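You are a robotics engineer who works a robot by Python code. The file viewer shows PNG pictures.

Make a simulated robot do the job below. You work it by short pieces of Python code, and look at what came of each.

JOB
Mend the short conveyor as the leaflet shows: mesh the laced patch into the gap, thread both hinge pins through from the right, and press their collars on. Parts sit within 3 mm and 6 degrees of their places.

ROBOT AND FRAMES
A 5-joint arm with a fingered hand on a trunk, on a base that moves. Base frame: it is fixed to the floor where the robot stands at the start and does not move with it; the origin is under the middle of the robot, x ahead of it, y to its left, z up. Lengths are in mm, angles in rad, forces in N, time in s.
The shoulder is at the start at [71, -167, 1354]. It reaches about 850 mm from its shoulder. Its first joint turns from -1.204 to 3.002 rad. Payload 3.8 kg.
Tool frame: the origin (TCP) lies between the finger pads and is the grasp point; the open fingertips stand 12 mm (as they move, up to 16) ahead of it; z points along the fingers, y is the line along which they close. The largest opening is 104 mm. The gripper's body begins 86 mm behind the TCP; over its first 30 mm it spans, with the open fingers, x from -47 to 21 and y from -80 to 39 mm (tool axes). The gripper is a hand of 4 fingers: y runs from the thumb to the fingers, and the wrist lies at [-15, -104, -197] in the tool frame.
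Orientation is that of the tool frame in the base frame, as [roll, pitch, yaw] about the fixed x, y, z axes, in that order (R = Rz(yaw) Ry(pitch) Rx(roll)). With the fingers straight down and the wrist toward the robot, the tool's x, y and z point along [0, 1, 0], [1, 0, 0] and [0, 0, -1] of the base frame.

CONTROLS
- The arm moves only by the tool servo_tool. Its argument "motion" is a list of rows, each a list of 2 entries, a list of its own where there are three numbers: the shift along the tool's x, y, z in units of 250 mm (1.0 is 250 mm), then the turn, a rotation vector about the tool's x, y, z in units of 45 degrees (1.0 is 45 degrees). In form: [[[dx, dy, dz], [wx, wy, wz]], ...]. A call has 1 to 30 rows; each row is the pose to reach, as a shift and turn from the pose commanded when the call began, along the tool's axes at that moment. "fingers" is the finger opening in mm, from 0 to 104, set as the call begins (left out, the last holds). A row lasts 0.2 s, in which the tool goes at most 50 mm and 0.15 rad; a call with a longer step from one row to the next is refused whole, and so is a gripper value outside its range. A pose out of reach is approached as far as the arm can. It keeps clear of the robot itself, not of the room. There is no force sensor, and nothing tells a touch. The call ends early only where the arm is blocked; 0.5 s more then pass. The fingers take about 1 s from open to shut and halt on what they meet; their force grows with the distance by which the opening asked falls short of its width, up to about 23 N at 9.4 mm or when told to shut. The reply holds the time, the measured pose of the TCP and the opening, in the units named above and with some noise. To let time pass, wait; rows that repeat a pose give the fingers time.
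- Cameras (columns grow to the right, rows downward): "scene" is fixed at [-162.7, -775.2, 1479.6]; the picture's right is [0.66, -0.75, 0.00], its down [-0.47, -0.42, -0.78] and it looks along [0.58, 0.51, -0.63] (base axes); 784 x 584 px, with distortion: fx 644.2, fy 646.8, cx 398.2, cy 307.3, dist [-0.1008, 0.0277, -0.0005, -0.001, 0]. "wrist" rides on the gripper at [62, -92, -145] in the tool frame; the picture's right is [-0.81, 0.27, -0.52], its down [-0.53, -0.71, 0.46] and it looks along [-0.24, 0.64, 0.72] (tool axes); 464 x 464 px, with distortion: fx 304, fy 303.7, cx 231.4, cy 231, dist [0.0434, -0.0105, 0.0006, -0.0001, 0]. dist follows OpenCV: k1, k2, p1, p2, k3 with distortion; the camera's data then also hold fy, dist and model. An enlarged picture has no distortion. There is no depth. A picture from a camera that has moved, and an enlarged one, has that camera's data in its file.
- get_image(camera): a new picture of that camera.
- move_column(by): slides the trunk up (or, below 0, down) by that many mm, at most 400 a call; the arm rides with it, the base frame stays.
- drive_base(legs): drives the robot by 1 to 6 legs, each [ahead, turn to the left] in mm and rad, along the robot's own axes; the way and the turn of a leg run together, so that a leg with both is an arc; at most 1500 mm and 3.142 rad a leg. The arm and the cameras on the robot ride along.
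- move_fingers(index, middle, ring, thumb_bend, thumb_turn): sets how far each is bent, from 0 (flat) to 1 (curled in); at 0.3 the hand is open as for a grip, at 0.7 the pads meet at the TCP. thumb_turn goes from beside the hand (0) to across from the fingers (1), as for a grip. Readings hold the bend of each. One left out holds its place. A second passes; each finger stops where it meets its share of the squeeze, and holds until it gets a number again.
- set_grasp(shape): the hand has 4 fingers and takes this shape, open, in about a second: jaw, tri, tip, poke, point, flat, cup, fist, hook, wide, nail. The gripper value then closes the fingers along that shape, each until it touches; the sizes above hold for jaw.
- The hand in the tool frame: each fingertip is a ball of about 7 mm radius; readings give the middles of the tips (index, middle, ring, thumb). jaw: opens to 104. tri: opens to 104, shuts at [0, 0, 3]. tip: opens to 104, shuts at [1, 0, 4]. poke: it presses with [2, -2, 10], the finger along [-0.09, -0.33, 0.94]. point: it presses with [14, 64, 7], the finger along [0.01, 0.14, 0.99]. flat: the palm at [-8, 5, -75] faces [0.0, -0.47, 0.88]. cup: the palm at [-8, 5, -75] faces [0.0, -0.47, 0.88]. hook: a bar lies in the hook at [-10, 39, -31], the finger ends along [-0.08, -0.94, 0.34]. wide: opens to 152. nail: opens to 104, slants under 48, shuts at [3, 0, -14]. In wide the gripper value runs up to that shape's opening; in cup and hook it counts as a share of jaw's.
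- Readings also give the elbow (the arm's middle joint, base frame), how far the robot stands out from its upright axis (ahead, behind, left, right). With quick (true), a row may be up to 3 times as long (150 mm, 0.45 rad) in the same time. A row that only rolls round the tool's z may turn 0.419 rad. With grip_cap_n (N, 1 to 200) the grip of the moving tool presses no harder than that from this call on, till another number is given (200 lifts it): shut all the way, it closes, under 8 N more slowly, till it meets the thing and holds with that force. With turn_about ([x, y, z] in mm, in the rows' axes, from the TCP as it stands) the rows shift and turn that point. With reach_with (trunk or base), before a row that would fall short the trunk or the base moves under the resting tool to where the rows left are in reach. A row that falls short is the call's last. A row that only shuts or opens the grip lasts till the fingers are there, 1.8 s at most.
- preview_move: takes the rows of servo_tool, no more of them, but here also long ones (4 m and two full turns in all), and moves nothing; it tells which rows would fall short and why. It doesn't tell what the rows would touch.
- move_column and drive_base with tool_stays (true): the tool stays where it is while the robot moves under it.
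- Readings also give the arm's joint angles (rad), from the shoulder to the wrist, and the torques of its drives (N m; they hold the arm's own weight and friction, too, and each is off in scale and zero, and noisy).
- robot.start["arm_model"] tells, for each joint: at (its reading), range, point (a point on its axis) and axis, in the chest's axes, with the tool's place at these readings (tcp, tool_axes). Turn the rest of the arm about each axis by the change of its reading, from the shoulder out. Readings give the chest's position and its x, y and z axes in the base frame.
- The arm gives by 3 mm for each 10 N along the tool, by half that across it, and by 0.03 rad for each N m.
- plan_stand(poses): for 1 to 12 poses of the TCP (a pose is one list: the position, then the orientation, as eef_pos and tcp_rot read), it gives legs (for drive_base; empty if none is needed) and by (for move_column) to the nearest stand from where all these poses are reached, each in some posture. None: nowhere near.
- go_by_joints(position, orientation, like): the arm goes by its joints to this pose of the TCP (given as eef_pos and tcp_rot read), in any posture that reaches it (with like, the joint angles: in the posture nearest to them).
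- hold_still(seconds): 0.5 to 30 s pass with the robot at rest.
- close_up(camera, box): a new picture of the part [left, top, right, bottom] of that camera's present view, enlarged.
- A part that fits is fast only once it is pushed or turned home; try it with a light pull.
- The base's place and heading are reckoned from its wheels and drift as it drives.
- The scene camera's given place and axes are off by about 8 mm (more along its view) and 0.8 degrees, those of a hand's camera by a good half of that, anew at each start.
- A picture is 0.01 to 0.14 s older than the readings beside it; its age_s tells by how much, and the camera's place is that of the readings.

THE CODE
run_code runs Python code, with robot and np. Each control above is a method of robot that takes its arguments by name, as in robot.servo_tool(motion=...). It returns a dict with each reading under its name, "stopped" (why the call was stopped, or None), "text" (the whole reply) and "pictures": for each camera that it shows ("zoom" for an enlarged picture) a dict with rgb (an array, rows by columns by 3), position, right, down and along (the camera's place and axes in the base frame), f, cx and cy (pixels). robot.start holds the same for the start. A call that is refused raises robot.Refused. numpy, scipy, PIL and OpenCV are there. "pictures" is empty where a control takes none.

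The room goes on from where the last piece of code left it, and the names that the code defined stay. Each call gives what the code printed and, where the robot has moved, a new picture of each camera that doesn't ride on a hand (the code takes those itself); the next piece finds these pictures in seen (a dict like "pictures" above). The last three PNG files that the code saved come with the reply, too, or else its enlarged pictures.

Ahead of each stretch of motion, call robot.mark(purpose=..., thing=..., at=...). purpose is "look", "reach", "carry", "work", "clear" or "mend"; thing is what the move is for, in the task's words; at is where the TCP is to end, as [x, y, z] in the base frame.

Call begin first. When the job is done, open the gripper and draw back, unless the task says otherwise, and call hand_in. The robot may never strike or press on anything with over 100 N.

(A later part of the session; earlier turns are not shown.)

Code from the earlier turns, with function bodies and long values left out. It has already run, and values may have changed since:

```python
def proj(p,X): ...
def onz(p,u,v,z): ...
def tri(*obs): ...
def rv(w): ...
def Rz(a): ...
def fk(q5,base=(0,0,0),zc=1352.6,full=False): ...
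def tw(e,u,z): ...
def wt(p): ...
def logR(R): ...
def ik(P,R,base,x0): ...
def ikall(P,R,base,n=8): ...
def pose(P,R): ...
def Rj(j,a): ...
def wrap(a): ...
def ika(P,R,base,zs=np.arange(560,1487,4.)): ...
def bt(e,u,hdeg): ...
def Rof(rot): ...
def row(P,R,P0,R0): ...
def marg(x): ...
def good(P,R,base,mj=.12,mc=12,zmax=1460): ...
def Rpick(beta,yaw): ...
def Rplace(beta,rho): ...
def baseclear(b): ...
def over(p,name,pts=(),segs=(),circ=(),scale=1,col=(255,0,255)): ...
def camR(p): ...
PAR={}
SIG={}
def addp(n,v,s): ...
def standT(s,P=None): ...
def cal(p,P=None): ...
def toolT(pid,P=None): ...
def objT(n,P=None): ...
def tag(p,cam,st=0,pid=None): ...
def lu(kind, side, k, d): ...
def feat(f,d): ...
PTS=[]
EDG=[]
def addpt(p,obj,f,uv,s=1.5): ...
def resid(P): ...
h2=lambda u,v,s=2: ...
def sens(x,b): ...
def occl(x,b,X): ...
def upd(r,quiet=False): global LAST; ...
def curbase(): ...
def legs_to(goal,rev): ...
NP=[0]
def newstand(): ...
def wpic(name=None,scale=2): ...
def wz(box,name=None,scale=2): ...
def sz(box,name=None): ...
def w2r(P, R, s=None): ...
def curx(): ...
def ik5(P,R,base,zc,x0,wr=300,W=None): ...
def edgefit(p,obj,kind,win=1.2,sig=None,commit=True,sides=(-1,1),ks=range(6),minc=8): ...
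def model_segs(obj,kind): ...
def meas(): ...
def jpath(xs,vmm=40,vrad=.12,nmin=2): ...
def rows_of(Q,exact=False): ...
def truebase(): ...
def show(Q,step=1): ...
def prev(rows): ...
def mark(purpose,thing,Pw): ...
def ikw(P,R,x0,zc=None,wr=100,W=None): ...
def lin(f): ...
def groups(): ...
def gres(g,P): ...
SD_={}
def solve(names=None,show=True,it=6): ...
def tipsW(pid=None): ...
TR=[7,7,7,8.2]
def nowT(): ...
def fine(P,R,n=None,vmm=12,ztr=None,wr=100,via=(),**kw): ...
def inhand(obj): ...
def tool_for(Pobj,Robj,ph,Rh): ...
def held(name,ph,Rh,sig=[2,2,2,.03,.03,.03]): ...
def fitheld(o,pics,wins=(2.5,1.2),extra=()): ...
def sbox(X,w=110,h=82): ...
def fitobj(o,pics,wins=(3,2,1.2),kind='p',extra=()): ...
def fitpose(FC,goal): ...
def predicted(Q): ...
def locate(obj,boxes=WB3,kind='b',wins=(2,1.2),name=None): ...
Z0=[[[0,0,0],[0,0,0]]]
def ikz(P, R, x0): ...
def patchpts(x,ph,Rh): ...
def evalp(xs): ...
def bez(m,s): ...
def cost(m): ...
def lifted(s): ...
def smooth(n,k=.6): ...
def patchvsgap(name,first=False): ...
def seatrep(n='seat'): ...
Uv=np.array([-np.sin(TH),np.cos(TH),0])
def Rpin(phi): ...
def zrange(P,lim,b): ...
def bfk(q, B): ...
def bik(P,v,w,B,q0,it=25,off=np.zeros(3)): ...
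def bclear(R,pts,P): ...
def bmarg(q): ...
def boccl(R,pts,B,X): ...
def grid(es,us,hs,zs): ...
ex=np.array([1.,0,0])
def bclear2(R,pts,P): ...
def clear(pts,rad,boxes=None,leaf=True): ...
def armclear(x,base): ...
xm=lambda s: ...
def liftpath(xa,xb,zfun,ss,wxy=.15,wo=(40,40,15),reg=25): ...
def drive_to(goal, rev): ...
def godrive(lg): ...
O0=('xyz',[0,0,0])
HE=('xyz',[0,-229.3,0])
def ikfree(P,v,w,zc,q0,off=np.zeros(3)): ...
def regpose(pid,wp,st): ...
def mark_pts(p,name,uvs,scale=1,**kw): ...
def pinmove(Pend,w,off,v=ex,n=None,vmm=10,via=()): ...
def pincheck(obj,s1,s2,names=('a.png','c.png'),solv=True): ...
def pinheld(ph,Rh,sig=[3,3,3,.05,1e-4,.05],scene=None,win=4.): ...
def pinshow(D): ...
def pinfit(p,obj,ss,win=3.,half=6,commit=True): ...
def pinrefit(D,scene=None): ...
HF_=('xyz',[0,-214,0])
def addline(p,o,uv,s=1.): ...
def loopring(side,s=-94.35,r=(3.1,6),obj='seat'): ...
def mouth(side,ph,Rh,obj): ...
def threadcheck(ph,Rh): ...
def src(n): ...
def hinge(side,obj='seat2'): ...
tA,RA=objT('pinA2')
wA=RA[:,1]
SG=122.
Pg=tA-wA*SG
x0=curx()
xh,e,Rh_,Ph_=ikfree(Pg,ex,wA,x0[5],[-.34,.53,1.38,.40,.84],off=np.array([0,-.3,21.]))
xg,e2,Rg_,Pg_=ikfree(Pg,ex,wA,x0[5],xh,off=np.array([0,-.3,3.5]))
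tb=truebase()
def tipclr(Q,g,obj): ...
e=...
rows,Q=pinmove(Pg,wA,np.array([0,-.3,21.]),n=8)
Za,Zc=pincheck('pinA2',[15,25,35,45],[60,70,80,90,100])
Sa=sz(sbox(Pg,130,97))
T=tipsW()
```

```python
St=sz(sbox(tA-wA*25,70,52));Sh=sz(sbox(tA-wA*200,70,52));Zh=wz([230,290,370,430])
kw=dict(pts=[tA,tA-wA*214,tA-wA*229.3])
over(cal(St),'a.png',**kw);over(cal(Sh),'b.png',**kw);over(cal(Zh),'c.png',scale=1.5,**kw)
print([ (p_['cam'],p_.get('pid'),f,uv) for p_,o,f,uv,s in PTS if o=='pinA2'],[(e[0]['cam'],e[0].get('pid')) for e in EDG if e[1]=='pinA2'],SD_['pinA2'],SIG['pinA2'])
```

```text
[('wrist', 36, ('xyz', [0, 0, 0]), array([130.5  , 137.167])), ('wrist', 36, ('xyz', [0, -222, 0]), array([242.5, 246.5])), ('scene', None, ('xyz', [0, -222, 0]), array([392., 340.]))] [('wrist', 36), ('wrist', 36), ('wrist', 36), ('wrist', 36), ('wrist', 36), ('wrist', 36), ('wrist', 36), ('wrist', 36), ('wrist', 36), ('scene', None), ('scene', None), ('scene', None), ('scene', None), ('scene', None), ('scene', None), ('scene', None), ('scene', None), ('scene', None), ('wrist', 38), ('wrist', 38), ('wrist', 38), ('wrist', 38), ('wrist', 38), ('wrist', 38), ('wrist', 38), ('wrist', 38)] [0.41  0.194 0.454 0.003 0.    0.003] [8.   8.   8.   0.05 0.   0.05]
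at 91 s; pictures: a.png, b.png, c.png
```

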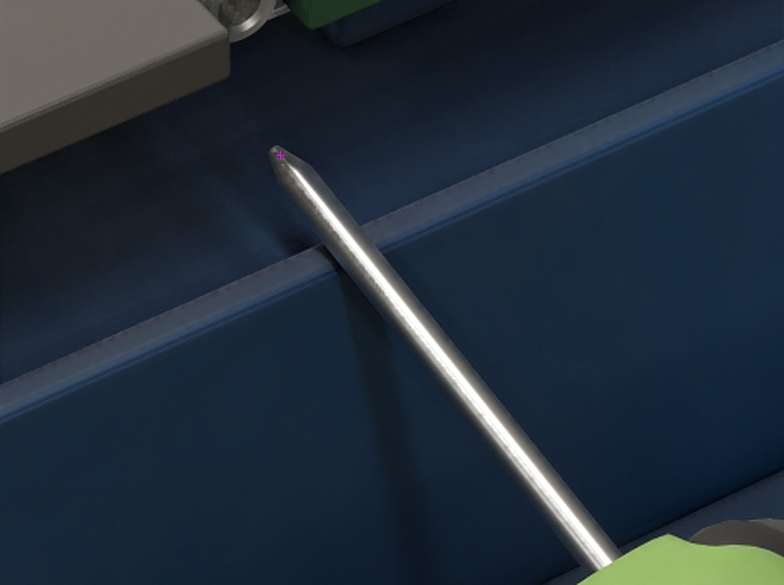

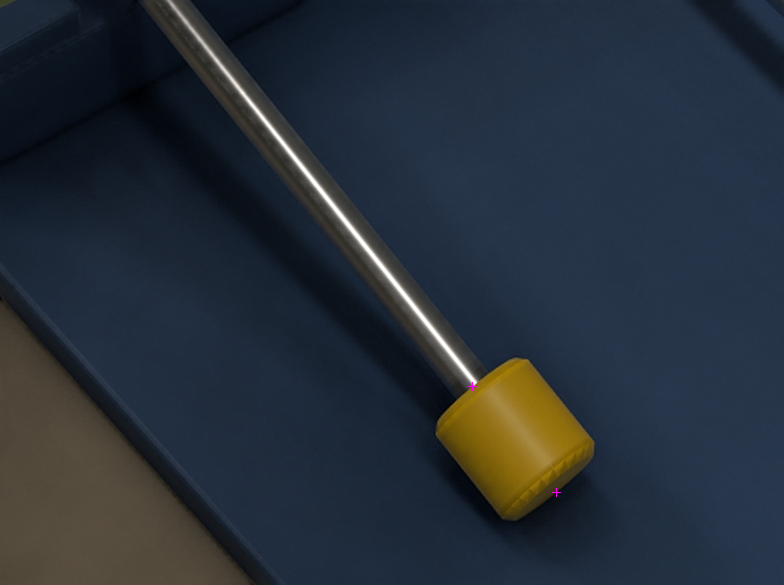

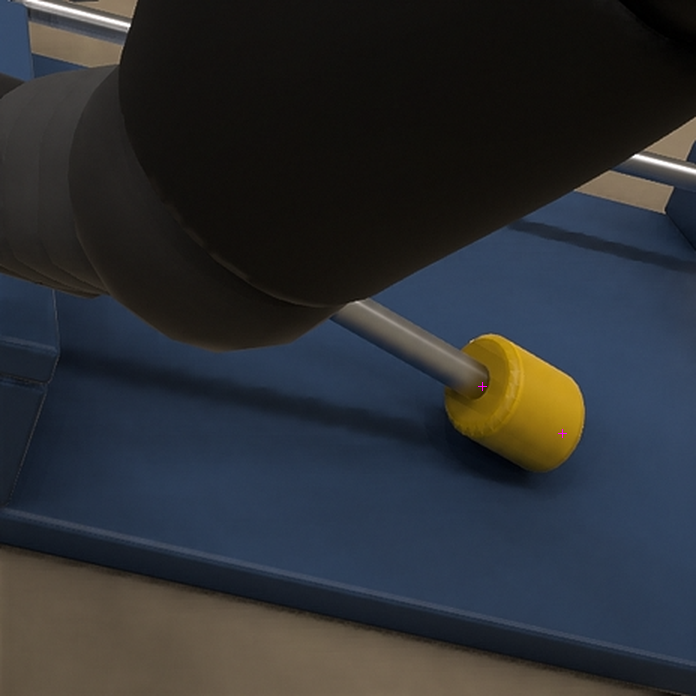

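```python
PTS[:]=[a for a in PTS if not(a[1]=='pinA2' and a[0].get('pid')==36 and a[2]==O0)]
addpt(St,'pinA2',O0,(275.5,148),2);addpt(Sh,'pinA2',HE,(553.5,487.5),2.5);addpt(Za,'pinA2',O0,h2(50,379,1.5),1.5);addpt(Zh,'pinA2',HF_,h2(479,383,1.5),2.)
EDG[:]=[e for e in EDG if not(e[1]=='pinA2' and e[0].get('pid')==38)]
for w_ in (2,1.):
    o1=pinfit(Za,'pinA2',[30,40,50],w_);o2=pinfit(Zc,'pinA2',[70,80,90,100],w_);o3=pinfit(St,'pinA2',[20,35,50,65],w_);o4=pinfit(Sh,'pinA2',[160,175,190,203],w_)
    solve(['pinA2','pn38','pn36'],show=['pinA2','pn38'])
tA,RA=objT('pinA2');wA=RA[:,1];print(wt(tA).round(1),wt(wA).round(3))
ph,Rh=inhand('pinA2');d=Rh[:,1];print('in hand dir',d.round(3),'at x=0',(ph-d*ph[0]/d[0]).round(2),'s',ph[0]/d[0])
def bright(p,g=.6):
    q=dict(p);q['rgb']=(255*(p['rgb']/255.)**g).astype(np.uint8);return q
M1=sz(sbox(hinge(-1)[0]-Uv*92,28,21));M2=sz(sbox(hinge(1)[0]-Uv*92,28,21))
over(bright(cal(M1)),'a.png',segs=loopring(-1,obj='seat2'));over(bright(cal(M2)),'b.png',segs=loopring(1,obj='conv'))
mark_pts(Zc,'c.png',[a[1] for a in o2],1.5,segs=[(tA,tA-wA*229)])
```

```text
30:0.1 40:0.1 50:0.1 | 70:-0.5 80:-0.0 90:-0.1 100:-0.1 | 20:0.1 35:0.1 50:0.1 | 175:0.2 190:0.2 203:0.3 | rms 0.73 n 79 max 2.3
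pinA2 [342.5042, -307.2665, 866.4927, 0.3332, 0.0, -0.1596] +- [0.269, 0.194, 0.298, 0.002, 0.0, 0.002]
pn38 [-0.001, -0.0011, -0.0014, 0.9212, -1.0769, 0.1889] +- [0.002, 0.002, 0.002, 0.406, 0.387, 0.364]
30:0.2 40:0.2 50:0.2 | 70:-0.4 80:-0.1 90:-0.1 100:-0.1 | 20:0.1 35:0.0 50:0.1 | 175:0.1 190:0.2 203:0.2 | rms 0.71 n 79 max 1.9
pinA2 [342.4824, -307.2715, 866.5073, 0.3333, 0.0, -0.1595] +- [0.269, 0.194, 0.298, 0.002, 0.0, 0.002]
pn38 [-0.0011, -0.0011, -0.0014, 0.9206, -1.0779, 0.1905] +- [0.002, 0.002, 0.002, 0.406, 0.387, 0.364]
[ 409.  -210.7  866.5] [-0.091  0.941  0.327]
in hand dir [1.    0.002 0.   ] at x=0 [ 0.   -0.31 20.35] s 122.11329615601393
at 91 s; pictures: a.png, b.png, c.png
```

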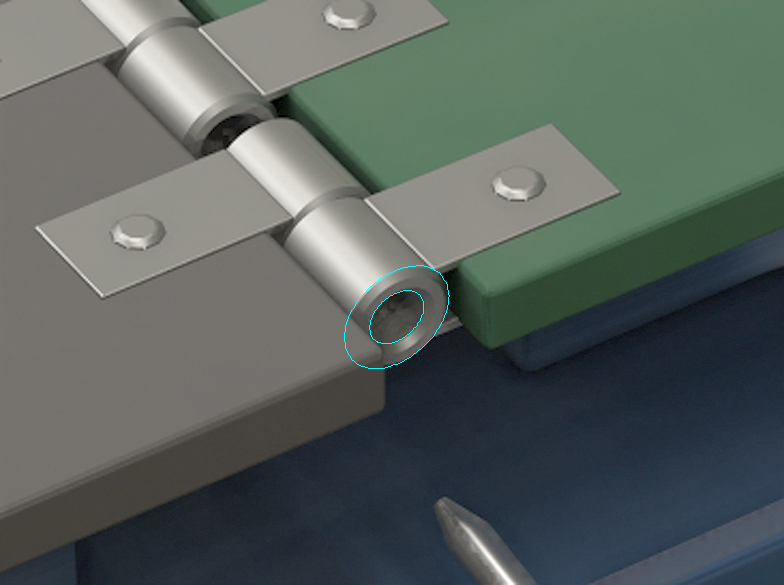

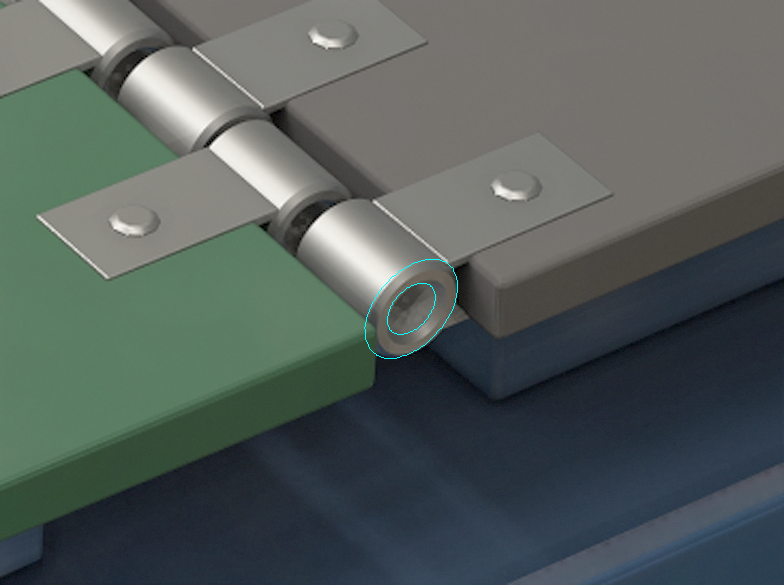

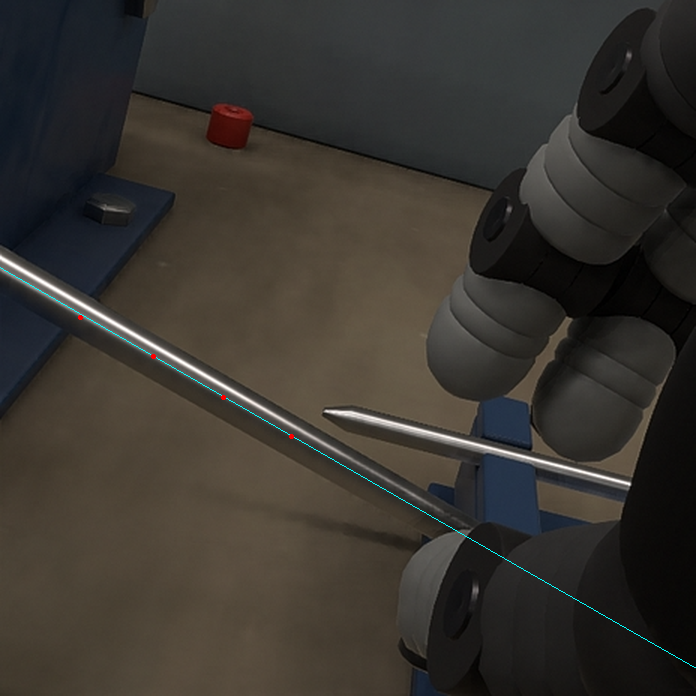

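```python
Pg=tA-wA*122
rows,Q=pinmove(Pg,wA,np.array([0,-.3,3.9]),n=3)
r=upd(robot.servo_tool(motion=rows))
wpic();Za=wz([0,100,160,260]);Zc=wz([120,190,270,340]);Zh=wz([260,280,380,400])
for w_ in (2,1):
    o1=pinfit(Za,'pinA2',[30,40,50],w_);o2=pinfit(Zc,'pinA2',[70,80,90,100],w_);solve(['pn%d'%NP[0]],show=['pn%d'%NP[0]])
def inh(obj):
    ph,Rh=inhand(obj);d=Rh[:,1];print('in hand dir',d.round(3),'at x=0',(ph-d*ph[0]/d[0]).round(2),'s',round(ph[0]/d[0],1));return ph,Rh
inh('pinA2');T=tipsW();kw=dict(pts=[tA,tA-wA*214])
mark_pts(bright(Za),'a.png',[a[1] for a in o1],1.5,**kw);mark_pts(bright(Zc),'b.png',[a[1] for a in o2],2,circ=list(zip(T,TR)));over(cal(Zh),'c.png',scale=1.5,**kw)
```

```text
n 3 end [  -0.36    0.53    1.41    0.38    0.84 1337.2 ] marg 0.75 z [ 0.65  0.31 -0.7 ]
t 91.8 stop None tcp(e,u,z) [ 410.  -335.3  829.1] rot [2.402, -0.338, 1.391] gap 14.9 
  q [-0.358, 0.527, 0.0, 1.412, 0.0, 0.365, 0.843] chest [-42.3, -8.4, 1337.2] base [-42.0, -10.9, -0.225] 
  tips [[9.2, 15.0, 4.0], [-8.3, 16.4, 4.3], [-24.4, -6.1, -55.7], [0.2, -17.3, 3.2]] bend [0.63, 0.63, 0.95, 0.64, 1.0] tq [1.54, 5.92, 0.13, 4.87, 0.0, 0.79, 0.0]
30:-0.3 40:-0.2 50:0.3 | 70:-0.5 80:-0.1 90:-0.1 100:-0.1 | rms 1.03 n 7 max 2.2
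pn39 [0.0001, -0.0002, -0.0001, 0.0274, -0.0423, 0.1063] +- [0.002, 0.002, 0.002, 0.588, 0.57, 0.371]
30:-0.1 40:-0.1 50:0.4 | 70:-0.3 80:0.1 90:-0.0 100:0.1 | rms 1.04 n 7 max 2.1
pn39 [0.0001, -0.0002, -0.0001, 0.0275, -0.0426, 0.1069] +- [0.002, 0.002, 0.002, 0.588, 0.57, 0.371]
in hand dir [ 1.    -0.007 -0.   ] at x=0 [ 0.   -0.24  4.22] s 120.5
at 92 s; pictures: scene, a.png, b.png, c.png
```

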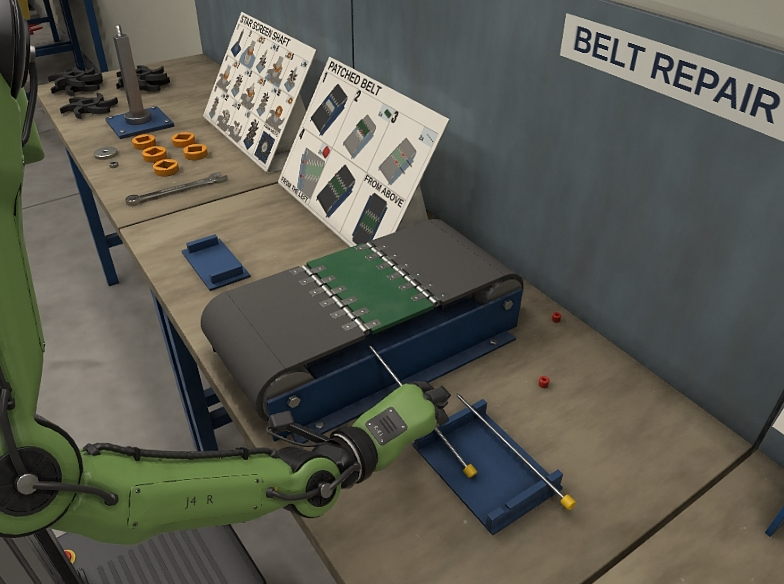

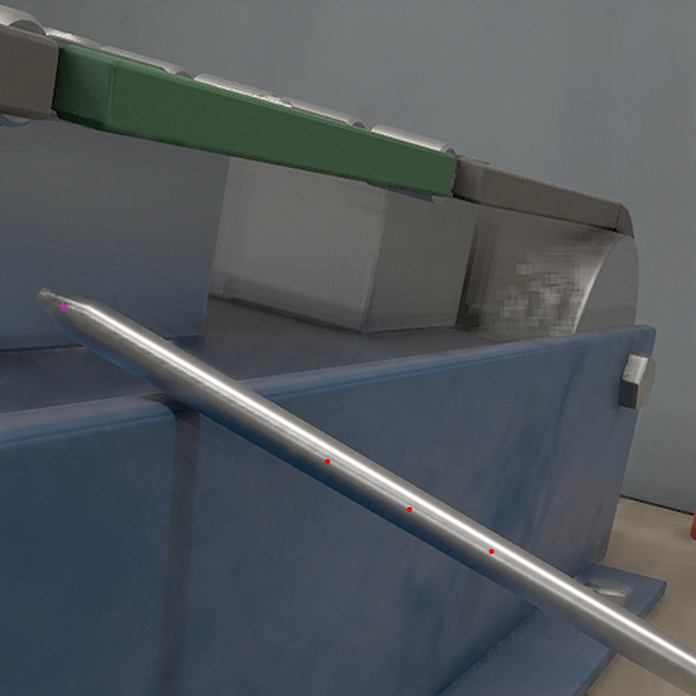

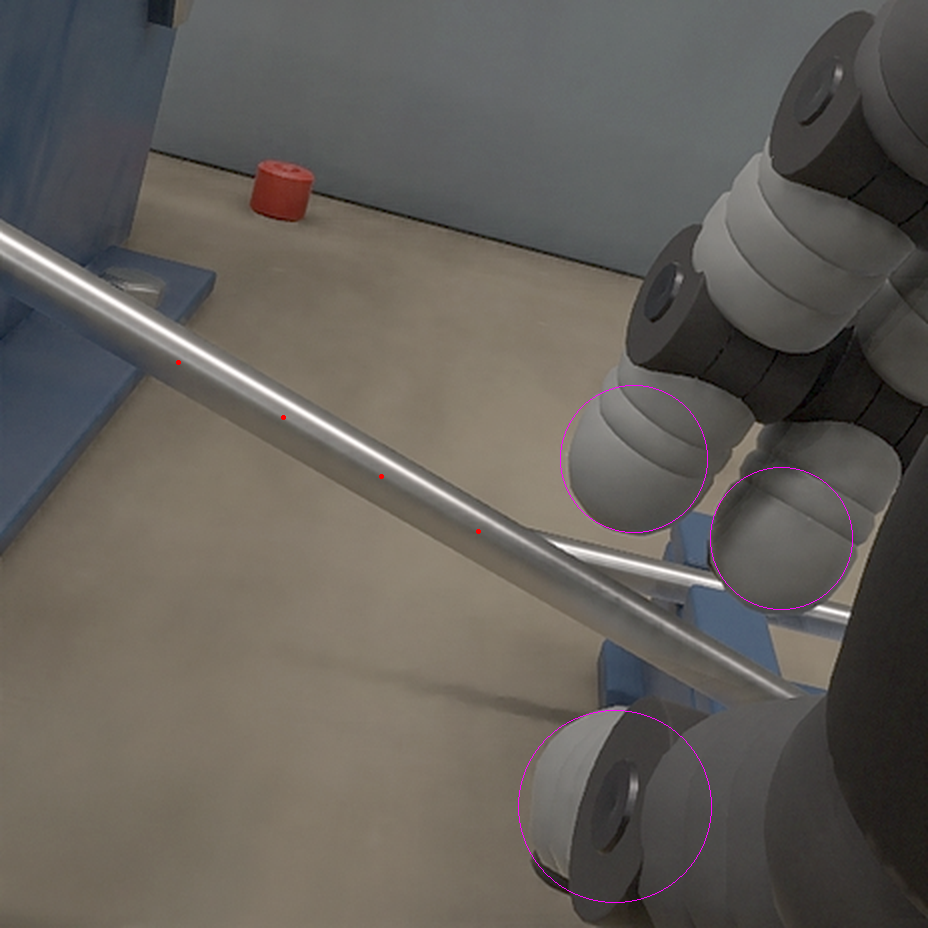

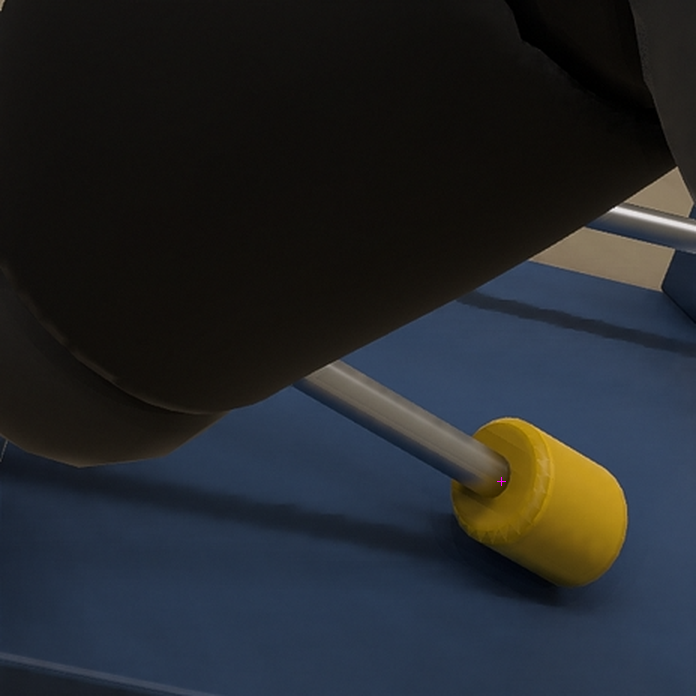

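```python
addpt(Za,'pinA2',O0,h2(42,293,1.5),1.5);addpt(Zh,'pinA2',HF_,h2(493,476,1.5),2.)
solve(['pn39']);ph,Rh=inh('pinA2');print(PAR['pn39'])
d=Rh[:,1];c=ph-d*ph[0]/d[0]
if abs(c[2]-3.9)<.7 and abs(c[1]+.3)<.8:
    r=upd(robot.servo_tool(motion=Z0,fingers=2,grip_cap_n=7))
    D=pinheld(ph,Rh,[1,1,1,.01,1e-4,.01],scene=([12,24,36,48],[175,188,200]),win=2.)
```

```text
rms 0.9 n 11 max 2.0
in hand dir [ 1.    -0.008 -0.003] at x=0 [ 0.   -0.52  3.73] s 122.4
[-0.001  0.001 -0.002  0.501 -1.373 -0.557]
t 92.9 stop None tcp(e,u,z) [ 410.3 -335.2  829.6] rot [2.402, -0.338, 1.391] gap 0.1 
  q [-0.358, 0.529, 0.0, 1.414, 0.0, 0.365, 0.845] chest [-42.3, -8.3, 1337.2] base [-42.0, -10.9, -0.225] 
  tips [[8.2, 6.5, 5.0], [-8.1, 6.5, 3.7], [-24.3, -6.5, -56.4], [0.2, -8.2, 3.0]] bend [0.68, 0.69, 0.96, 0.7, 1.0] tq [0.55, 5.72, 0.16, 4.51, 0.0, 0.52, -0.02]
15:-0.8 25:-0.7 35:-0.7 45:-0.6 55:-0.2 | 68:-0.9 78:-0.5 88:-0.6 98:-0.6 | 200:-0.2 | 12:0.2 24:0.2 36:0.1 48:0.0 | 175:-0.5 188:-0.6 200:-0.6 | 15:0.0 25:-0.0 35:0.0 45:-0.0 55:0.4 | 68:-0.3 78:0.0 88:-0.0 98:-0.1 | 200:-0.3 | 12:0.1 24:0.1 36:0.1 48:0.0 | 175:-0.0 188:-0.0 200:0.1 | tip in tool [122.36  -1.74   4.22] dir [ 1.    -0.005  0.003] at pinch [ 0.   -1.13  3.91] sd [1.    0.36  0.603 0.    0.003 0.002]
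tip [ 408.92 -208.93  867.2 ] dir [-0.087  0.941  0.327]
at 93 s; pictures: scene, a.png, b.png, c.png
```

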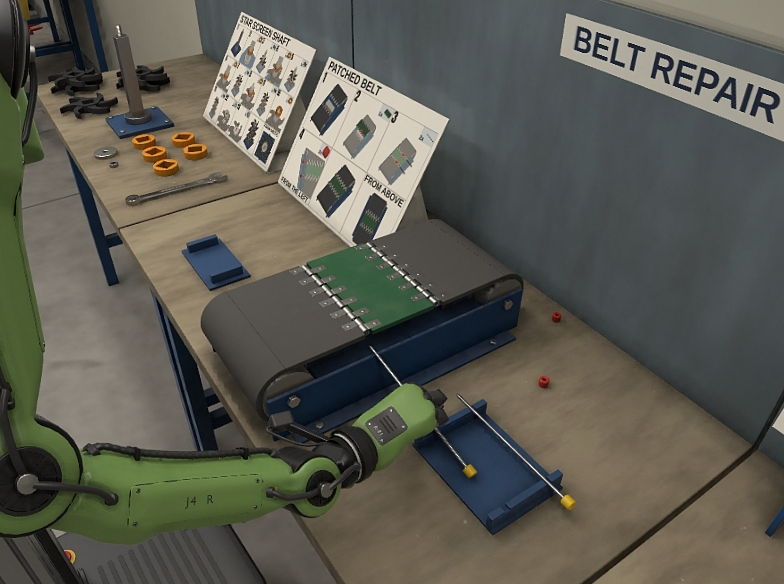

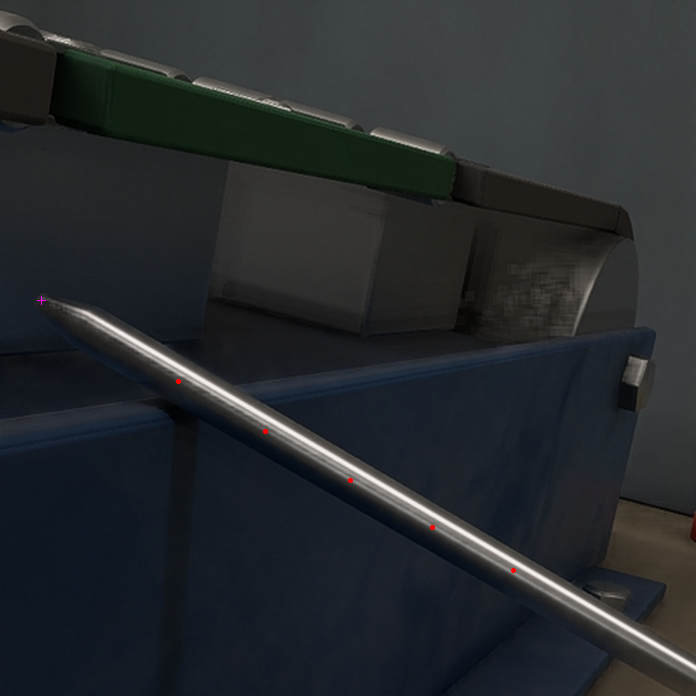

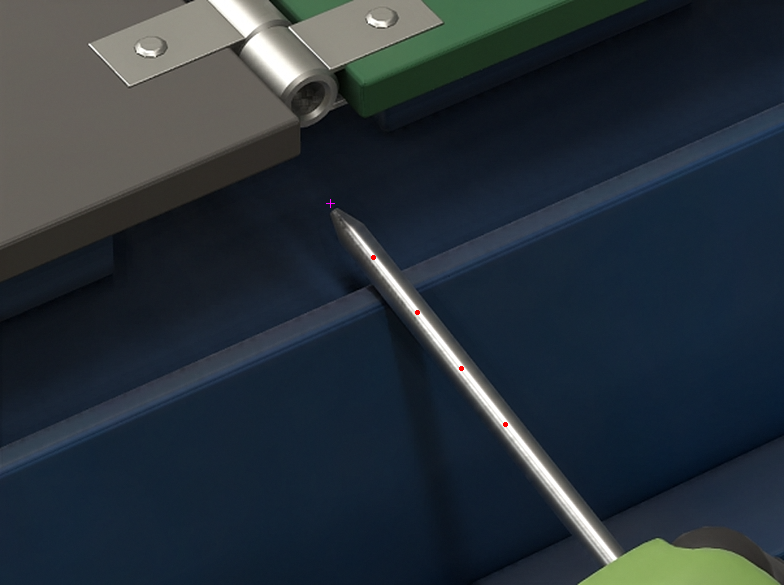

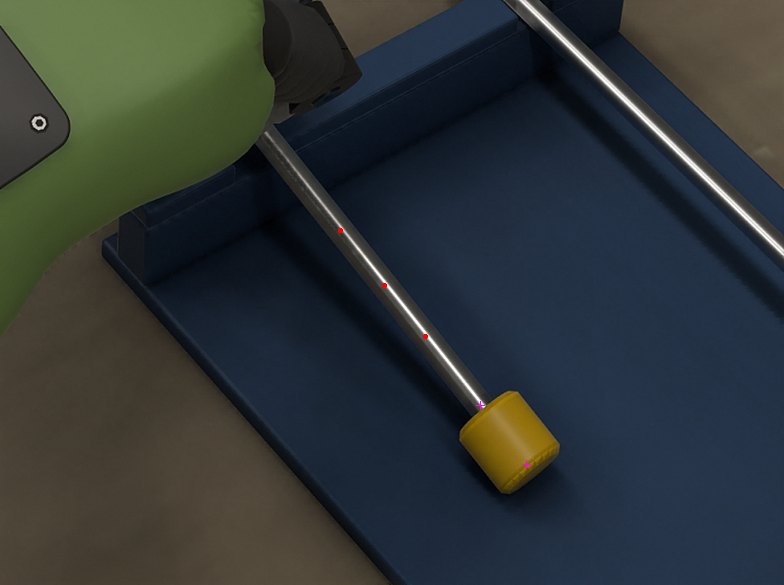

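```python
Zc=D['Zc'];over(bright(cal(Zc)),'w.png',circ=list(zip(tipsW(),TR)),scale=1.5)
ph,Rh=inhand(D['o']);t_,R_=objT(D['o']);v=Rh[:,1];cpin=ph-v*ph[0]/v[0]
w1=tw(-.06,1,.17);w1/=np.linalg.norm(w1);tip1=tw(424,-226,876)
P0,R0=nowT();A=P0+R0@cpin
rows,Q=pinmove(tip1-w1*122.4,w1,cpin,v=v,n=6,via=[A+tw(1,-4,9)])
for i in range(len(Q)):
    P,R=predicted(Q[:i+1]);print(wt(P+R@ph).round(1),wt(P+R@(ph-v*222)).round(1),wt(P).round(1))
print(prev(rows))
mark('carry','first hinge pin',hinge(1)[0]-Uv*230)
r=upd(robot.servo_tool(motion=rows))
D=pinheld(ph,Rh,[1,1.5,1.5,.07,1e-4,.05],scene=([12,24,36,48],[175,188,200]),win=6.)
```

```text
n 6 end [  -0.4     0.66    1.62    0.05    0.82 1337.2 ] marg 0.76 z [ 0.56  0.18 -0.81]
[ 409.7 -209.9  869. ] [ 428.5 -420.2  800.3] [ 418.4 -327.1  834.6]
[ 411.4 -211.9  871.5] [ 429.  -424.2  809. ] [ 419.6 -330.1  840.6]
[ 415.1 -215.9  872.9] [ 431.4 -430.4  817.9] [ 422.7 -335.2  846.2]
[ 418.8 -220.1  874.2] [ 433.8 -436.4  826.7] [ 425.7 -340.2  851.7]
[ 422.  -223.7  875.3] [ 435.9 -441.4  834.2] [ 428.3 -344.5  856.4]
[ 424. -226.  876.] [ 437.1 -444.5  838.9] [ 430.  -347.2  859.3]
every row is in reach
t 94.6 stop None tcp(e,u,z) [ 421.7 -354.6  858.7] rot [2.533, -0.172, 1.362] gap 0.1 
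  q [-0.394, 0.656, 0.0, 1.621, 0.0, 0.056, 0.812] chest [-42.3, -8.5, 1337.2] base [-42.0, -10.9, -0.225] 
  tips [[7.9, 6.9, 3.5], [-8.1, 6.5, 3.7], [-25.1, -4.8, -65.5], [0.2, -8.2, 3.0]] bend [0.69, 0.69, 1.0, 0.7, 1.0] tq [1.34, 6.98, 0.13, 5.28, 0.01, 0.67, 0.01]
15:1.7 25:1.7 35:1.5 45:1.3 55:4.0 | 68:0.7 78:0.5 88:0.4 98:4.9 | 200:-0.9 | 12:0.5 24:0.6 36:0.7 48:0.8 | 175:1.6 188:1.8 200:1.9 | 15:-0.0 25:0.0 35:0.0 45:-0.0 55:-0.6 | 68:-0.1 78:-0.3 88:-0.3 98:-0.4 | 200:-0.0 | 12:-0.0 24:-0.0 36:-0.0 48:0.0 | 175:-0.0 188:0.0 200:0.0 | tip in tool [122.34  -0.76   2.33] dir [ 0.999 -0.009 -0.033] at pinch [0.   0.38 6.38] sd [1.    0.486 0.816 0.    0.004 0.002]
tip [ 421.78 -226.37  876.25] dir [-0.086  0.978  0.19 ]
at 95 s; pictures: scene, a.png, b.png, c.png
```

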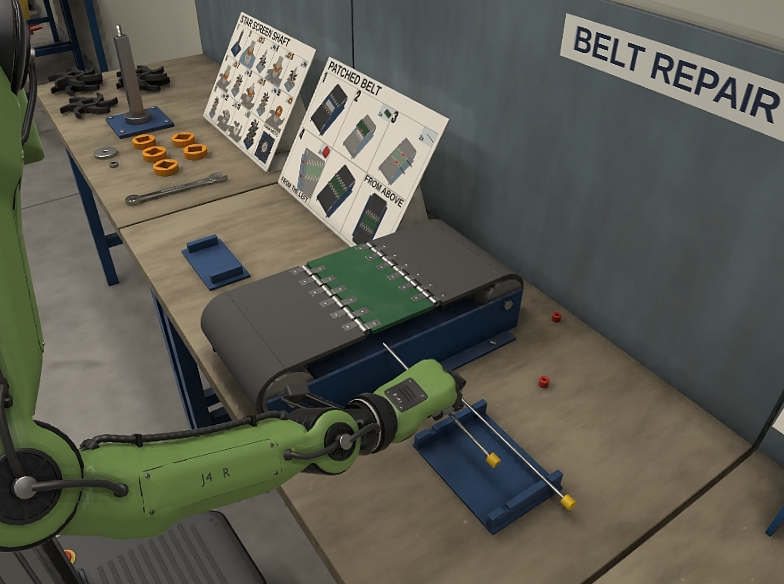

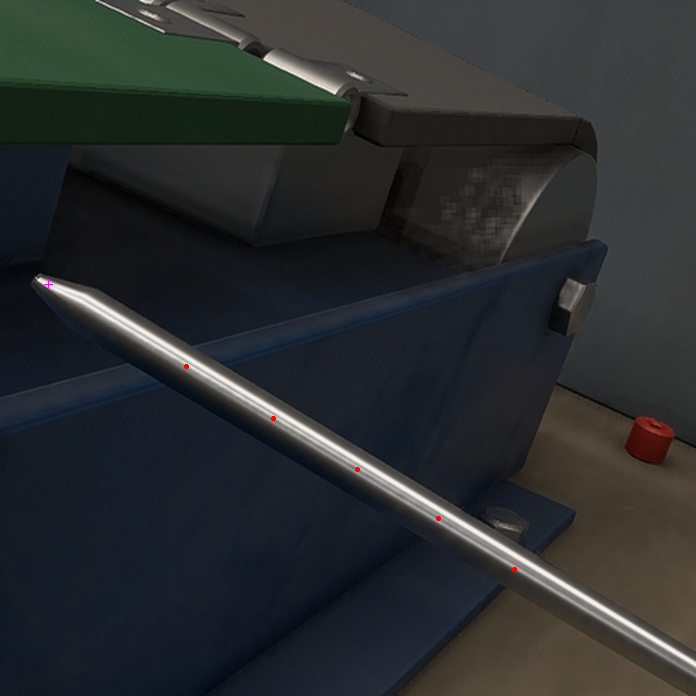

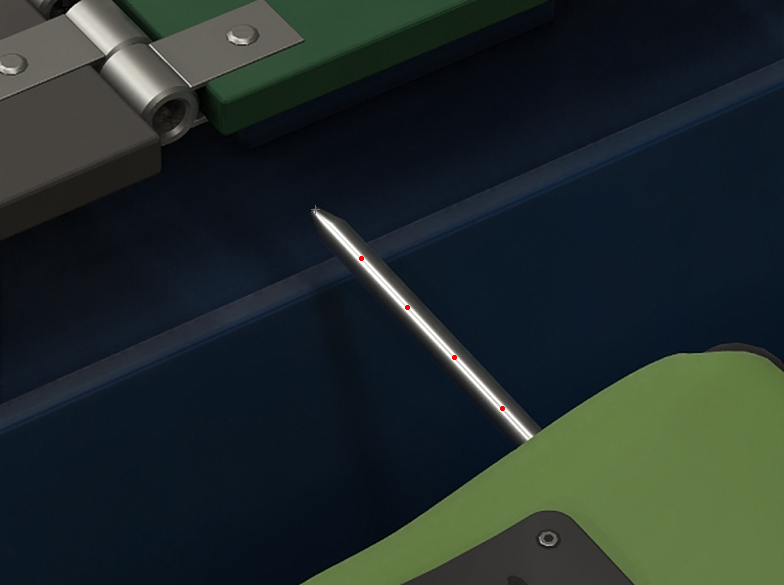

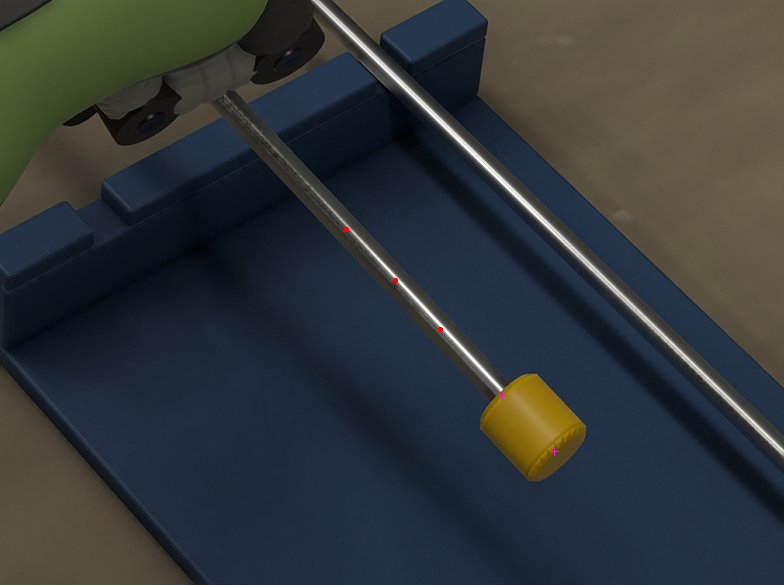

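```python
ph,Rh=inhand(D['o']);v=Rh[:,1].copy();cpin=np.array([0,-.7,4.5]);ph=cpin+v*122.4
hF,wF=hinge(1);mF=objT('conv')[0]+objT('conv')[1]@[60,-94.35,0]
tip1=mF-wF*11
P0,R0=nowT();A=P0+R0@cpin;Bp=tip1-wF*122.4
rows,Q=pinmove(Bp,wF,cpin,v=v,n=9,via=[A+(Bp-A)*.6+tw(0,-5,5)])
for i in range(len(Q)):
    P,R=predicted(Q[:i+1]);print(wt(P+R@ph).round(1),wt(P+R@(ph-v*222)).round(1),wt(P).round(1),round(armclear(Q[i],truebase())))
print(prev(rows))
r=upd(robot.servo_tool(motion=rows))
def look(side,mouthP):
    wpic();L=dict(pid=NP[0],side=side)
    L['Zm']=wz([0,95,90,185]);L['Za']=wz([0,100,160,260]);L['Zc']=wz([120,190,270,340]);L['Zh']=wz([270,290,370,390]);L['Zt']=wz([0,0,150,150])
    L['Sm']=sz(sbox(mouthP-Uv*14,48,36));L['Sb']=sz(sbox(mouthP-Uv*200,110,82));return L
L=look(1,mF);P,R=nowT();t_=P+R@ph;kw=dict(pts=[t_,t_-R@v*20])
over(bright(cal(L['Zm'])),'a.png',segs=loopring(1,obj='conv'),scale=2,**kw);over(bright(cal(L['Sm'])),'b.png',segs=loopring(1,obj='conv'),**kw);over(bright(cal(L['Zc'])),'c.png',circ=list(zip(tipsW(),TR)),segs=[(t_,t_-R@v*229)],scale=1.5)
```

```text
n 9 end [  -0.12    0.51    1.59   -0.19    0.51 1337.2 ] marg 0.77 z [ 0.61 -0.03 -0.79]
[ 426.7 -226.5  878.4] [ 444.6 -444.2  839. ] [ 434.6 -347.3  860.7] 41
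[ 437.3 -226.3  880.2] [ 453.2 -444.9  845. ] [ 444.1 -347.5  864.8] 45
[ 450.6 -226.2  882.5] [ 464.  -445.7  852.4] [ 455.9 -347.7  870. ] 50
[ 465.4 -226.1  885.1] [ 476.  -446.5  860.8] [ 469.1 -348.   875.7] 55
[ 480.7 -226.1  887.7] [ 488.4 -447.2  869.5] [ 482.8 -348.3  881.7] 61
[ 496.  -224.1  888.3] [ 500.8 -445.7  876. ] [ 496.5 -346.4  885.5] 64
[ 509.8 -221.7  888.1] [ 512.1 -443.6  881.1] [ 508.9 -344.   888.2] 62
[ 520.9 -219.8  888. ] [ 521.2 -441.8  885.1] [ 518.9 -342.1  890.4] 59
[ 528.1 -218.6  887.9] [ 527.1 -440.6  887.8] [ 525.4 -340.8  891.9] 57
every row is in reach
t 96.8 stop None tcp(e,u,z) [ 519.4 -353.   891.7] rot [2.485, 0.017, 1.262] gap 0.1 
  q [-0.117, 0.51, 0.0, 1.585, 0.0, -0.187, 0.51] chest [-41.9, -8.4, 1337.2] base [-42.0, -10.9, -0.225] 
  tips [[7.9, 6.9, 3.5], [-8.1, 6.5, 3.7], [-25.1, -4.8, -65.5], [0.2, -8.2, 3.0]] bend [0.69, 0.69, 1.0, 0.7, 1.0] tq [3.82, 6.16, 0.17, 6.21, 0.02, 0.71, 0.05]
at 97 s; pictures: scene, a.png, b.png, c.png
```

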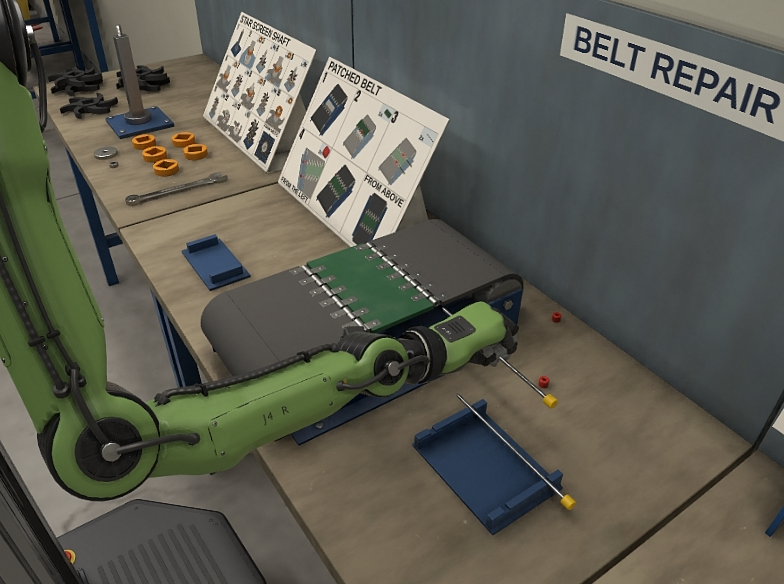

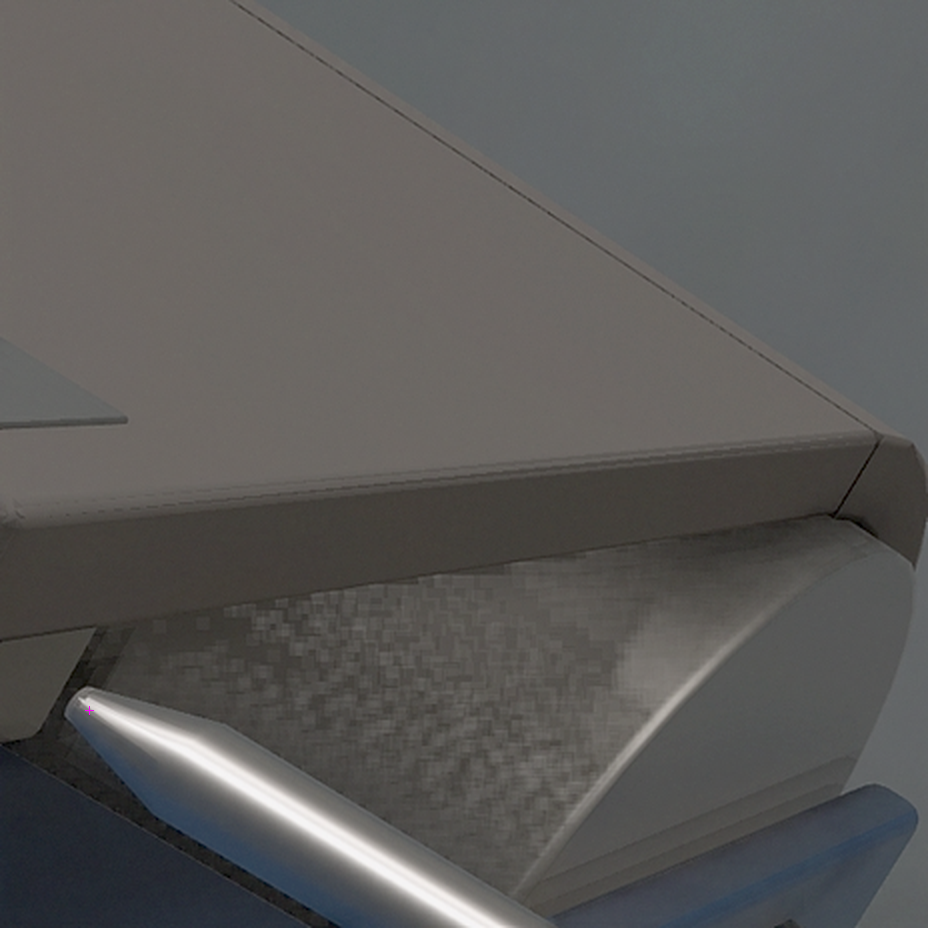

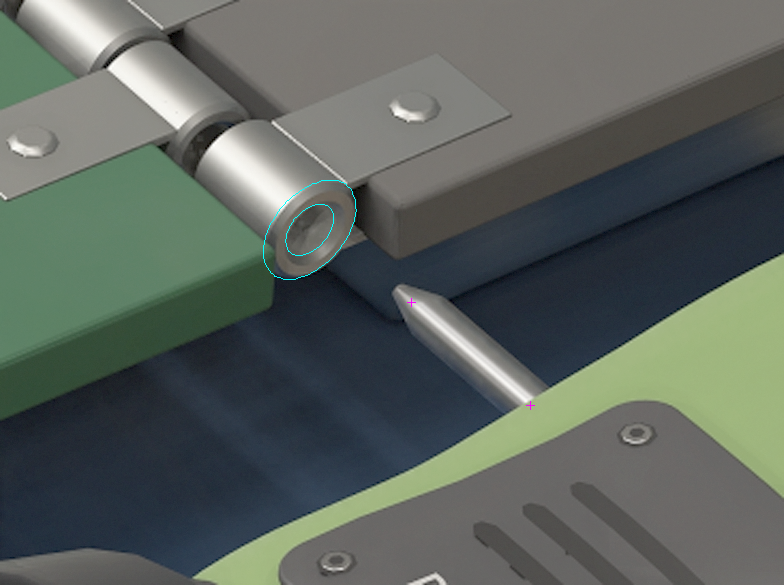

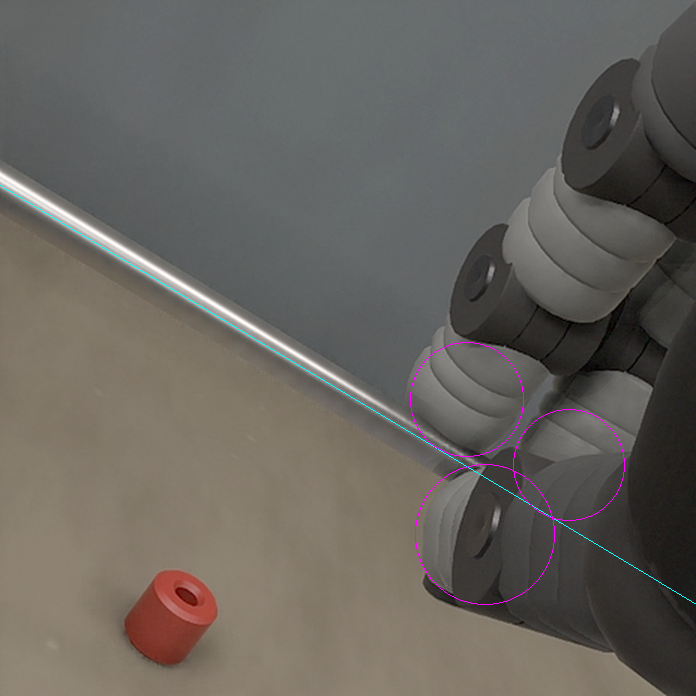

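```python
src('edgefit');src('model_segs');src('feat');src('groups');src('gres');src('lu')
Z=L['Zm'];tc,Rc=objT('conv');d_=PAR['dim']
def CV(x,y,z): return tc+Rc@np.array([x,y,z],float)
sg=[(CV(67,-99.8,-4),CV(200,-99.8,-4)),(CV(67,-99.8,4),CV(200,-99.8,4)),(CV(67,-99.8,4),CV(67,-99.8,-4))]+model_segs('conv','b')
over(bright(cal(Z)),'a.png',segs=sg,scale=2);over(bright(cal(L['Sm'])),'b.png',segs=sg)
over(bright(cal(L['Zc'])),'c.png',pts=[PAR['col1'][:3]])
```

```text
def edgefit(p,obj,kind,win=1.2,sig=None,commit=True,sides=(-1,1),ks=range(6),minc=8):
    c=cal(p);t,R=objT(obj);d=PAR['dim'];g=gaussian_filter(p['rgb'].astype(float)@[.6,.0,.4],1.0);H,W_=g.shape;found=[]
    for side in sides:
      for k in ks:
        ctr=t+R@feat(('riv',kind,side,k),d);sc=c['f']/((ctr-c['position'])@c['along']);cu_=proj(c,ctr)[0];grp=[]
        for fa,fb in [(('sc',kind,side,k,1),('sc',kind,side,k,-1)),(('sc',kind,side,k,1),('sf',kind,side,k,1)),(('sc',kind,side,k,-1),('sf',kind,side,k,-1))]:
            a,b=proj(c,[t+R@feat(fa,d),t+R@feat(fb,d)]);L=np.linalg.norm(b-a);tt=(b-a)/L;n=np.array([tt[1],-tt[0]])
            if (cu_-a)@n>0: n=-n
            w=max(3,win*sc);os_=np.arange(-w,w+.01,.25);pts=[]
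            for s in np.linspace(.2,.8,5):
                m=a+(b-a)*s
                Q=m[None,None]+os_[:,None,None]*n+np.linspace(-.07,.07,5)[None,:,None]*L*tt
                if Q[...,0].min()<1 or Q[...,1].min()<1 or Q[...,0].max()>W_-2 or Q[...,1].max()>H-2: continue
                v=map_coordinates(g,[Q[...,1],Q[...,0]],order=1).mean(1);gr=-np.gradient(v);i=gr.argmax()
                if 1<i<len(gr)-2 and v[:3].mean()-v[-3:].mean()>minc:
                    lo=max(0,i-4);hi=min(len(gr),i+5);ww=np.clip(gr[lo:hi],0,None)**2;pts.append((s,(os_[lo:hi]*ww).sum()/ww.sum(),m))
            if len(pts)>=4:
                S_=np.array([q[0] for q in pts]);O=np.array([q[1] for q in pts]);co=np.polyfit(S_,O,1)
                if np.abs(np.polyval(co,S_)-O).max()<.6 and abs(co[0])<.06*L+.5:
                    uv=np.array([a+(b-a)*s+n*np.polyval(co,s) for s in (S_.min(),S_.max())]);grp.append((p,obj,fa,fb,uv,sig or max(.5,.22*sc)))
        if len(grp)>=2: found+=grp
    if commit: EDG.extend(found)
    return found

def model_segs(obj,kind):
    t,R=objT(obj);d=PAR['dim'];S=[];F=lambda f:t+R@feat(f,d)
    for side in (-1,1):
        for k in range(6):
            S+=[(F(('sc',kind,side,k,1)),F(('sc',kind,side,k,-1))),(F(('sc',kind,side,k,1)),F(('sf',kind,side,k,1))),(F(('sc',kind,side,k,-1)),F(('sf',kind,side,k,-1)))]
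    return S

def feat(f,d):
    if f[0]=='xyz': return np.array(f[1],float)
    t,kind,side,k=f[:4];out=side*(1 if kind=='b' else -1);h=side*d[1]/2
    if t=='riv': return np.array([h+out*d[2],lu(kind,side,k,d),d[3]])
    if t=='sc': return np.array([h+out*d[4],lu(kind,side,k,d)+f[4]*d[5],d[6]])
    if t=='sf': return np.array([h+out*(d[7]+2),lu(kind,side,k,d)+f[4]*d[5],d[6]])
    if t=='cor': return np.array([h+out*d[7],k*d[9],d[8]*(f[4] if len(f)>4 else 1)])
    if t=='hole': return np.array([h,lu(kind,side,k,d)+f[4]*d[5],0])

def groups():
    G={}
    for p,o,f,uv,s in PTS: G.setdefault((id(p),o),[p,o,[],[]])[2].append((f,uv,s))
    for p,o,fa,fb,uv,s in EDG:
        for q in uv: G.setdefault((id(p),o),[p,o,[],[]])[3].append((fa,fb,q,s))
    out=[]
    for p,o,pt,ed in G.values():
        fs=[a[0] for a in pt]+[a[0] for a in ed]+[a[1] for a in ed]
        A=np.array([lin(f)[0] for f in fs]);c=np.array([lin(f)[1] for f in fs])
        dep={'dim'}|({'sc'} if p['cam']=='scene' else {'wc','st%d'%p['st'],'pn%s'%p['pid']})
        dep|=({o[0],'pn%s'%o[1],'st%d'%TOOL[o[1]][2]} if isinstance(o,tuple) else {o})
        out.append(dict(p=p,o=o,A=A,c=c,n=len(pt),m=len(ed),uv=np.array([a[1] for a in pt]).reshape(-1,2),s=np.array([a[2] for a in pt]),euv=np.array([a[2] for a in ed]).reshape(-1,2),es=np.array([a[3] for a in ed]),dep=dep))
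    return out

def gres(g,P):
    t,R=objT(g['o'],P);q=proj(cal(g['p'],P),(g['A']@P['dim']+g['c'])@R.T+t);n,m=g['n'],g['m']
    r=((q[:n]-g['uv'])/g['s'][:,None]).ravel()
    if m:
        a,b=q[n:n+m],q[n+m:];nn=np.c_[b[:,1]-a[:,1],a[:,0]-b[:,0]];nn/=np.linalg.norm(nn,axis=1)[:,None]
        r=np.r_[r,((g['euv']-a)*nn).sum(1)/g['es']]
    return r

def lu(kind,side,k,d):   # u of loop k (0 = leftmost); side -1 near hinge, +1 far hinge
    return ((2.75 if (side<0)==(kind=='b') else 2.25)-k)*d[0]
at 97 s; pictures: a.png, b.png, c.png
```

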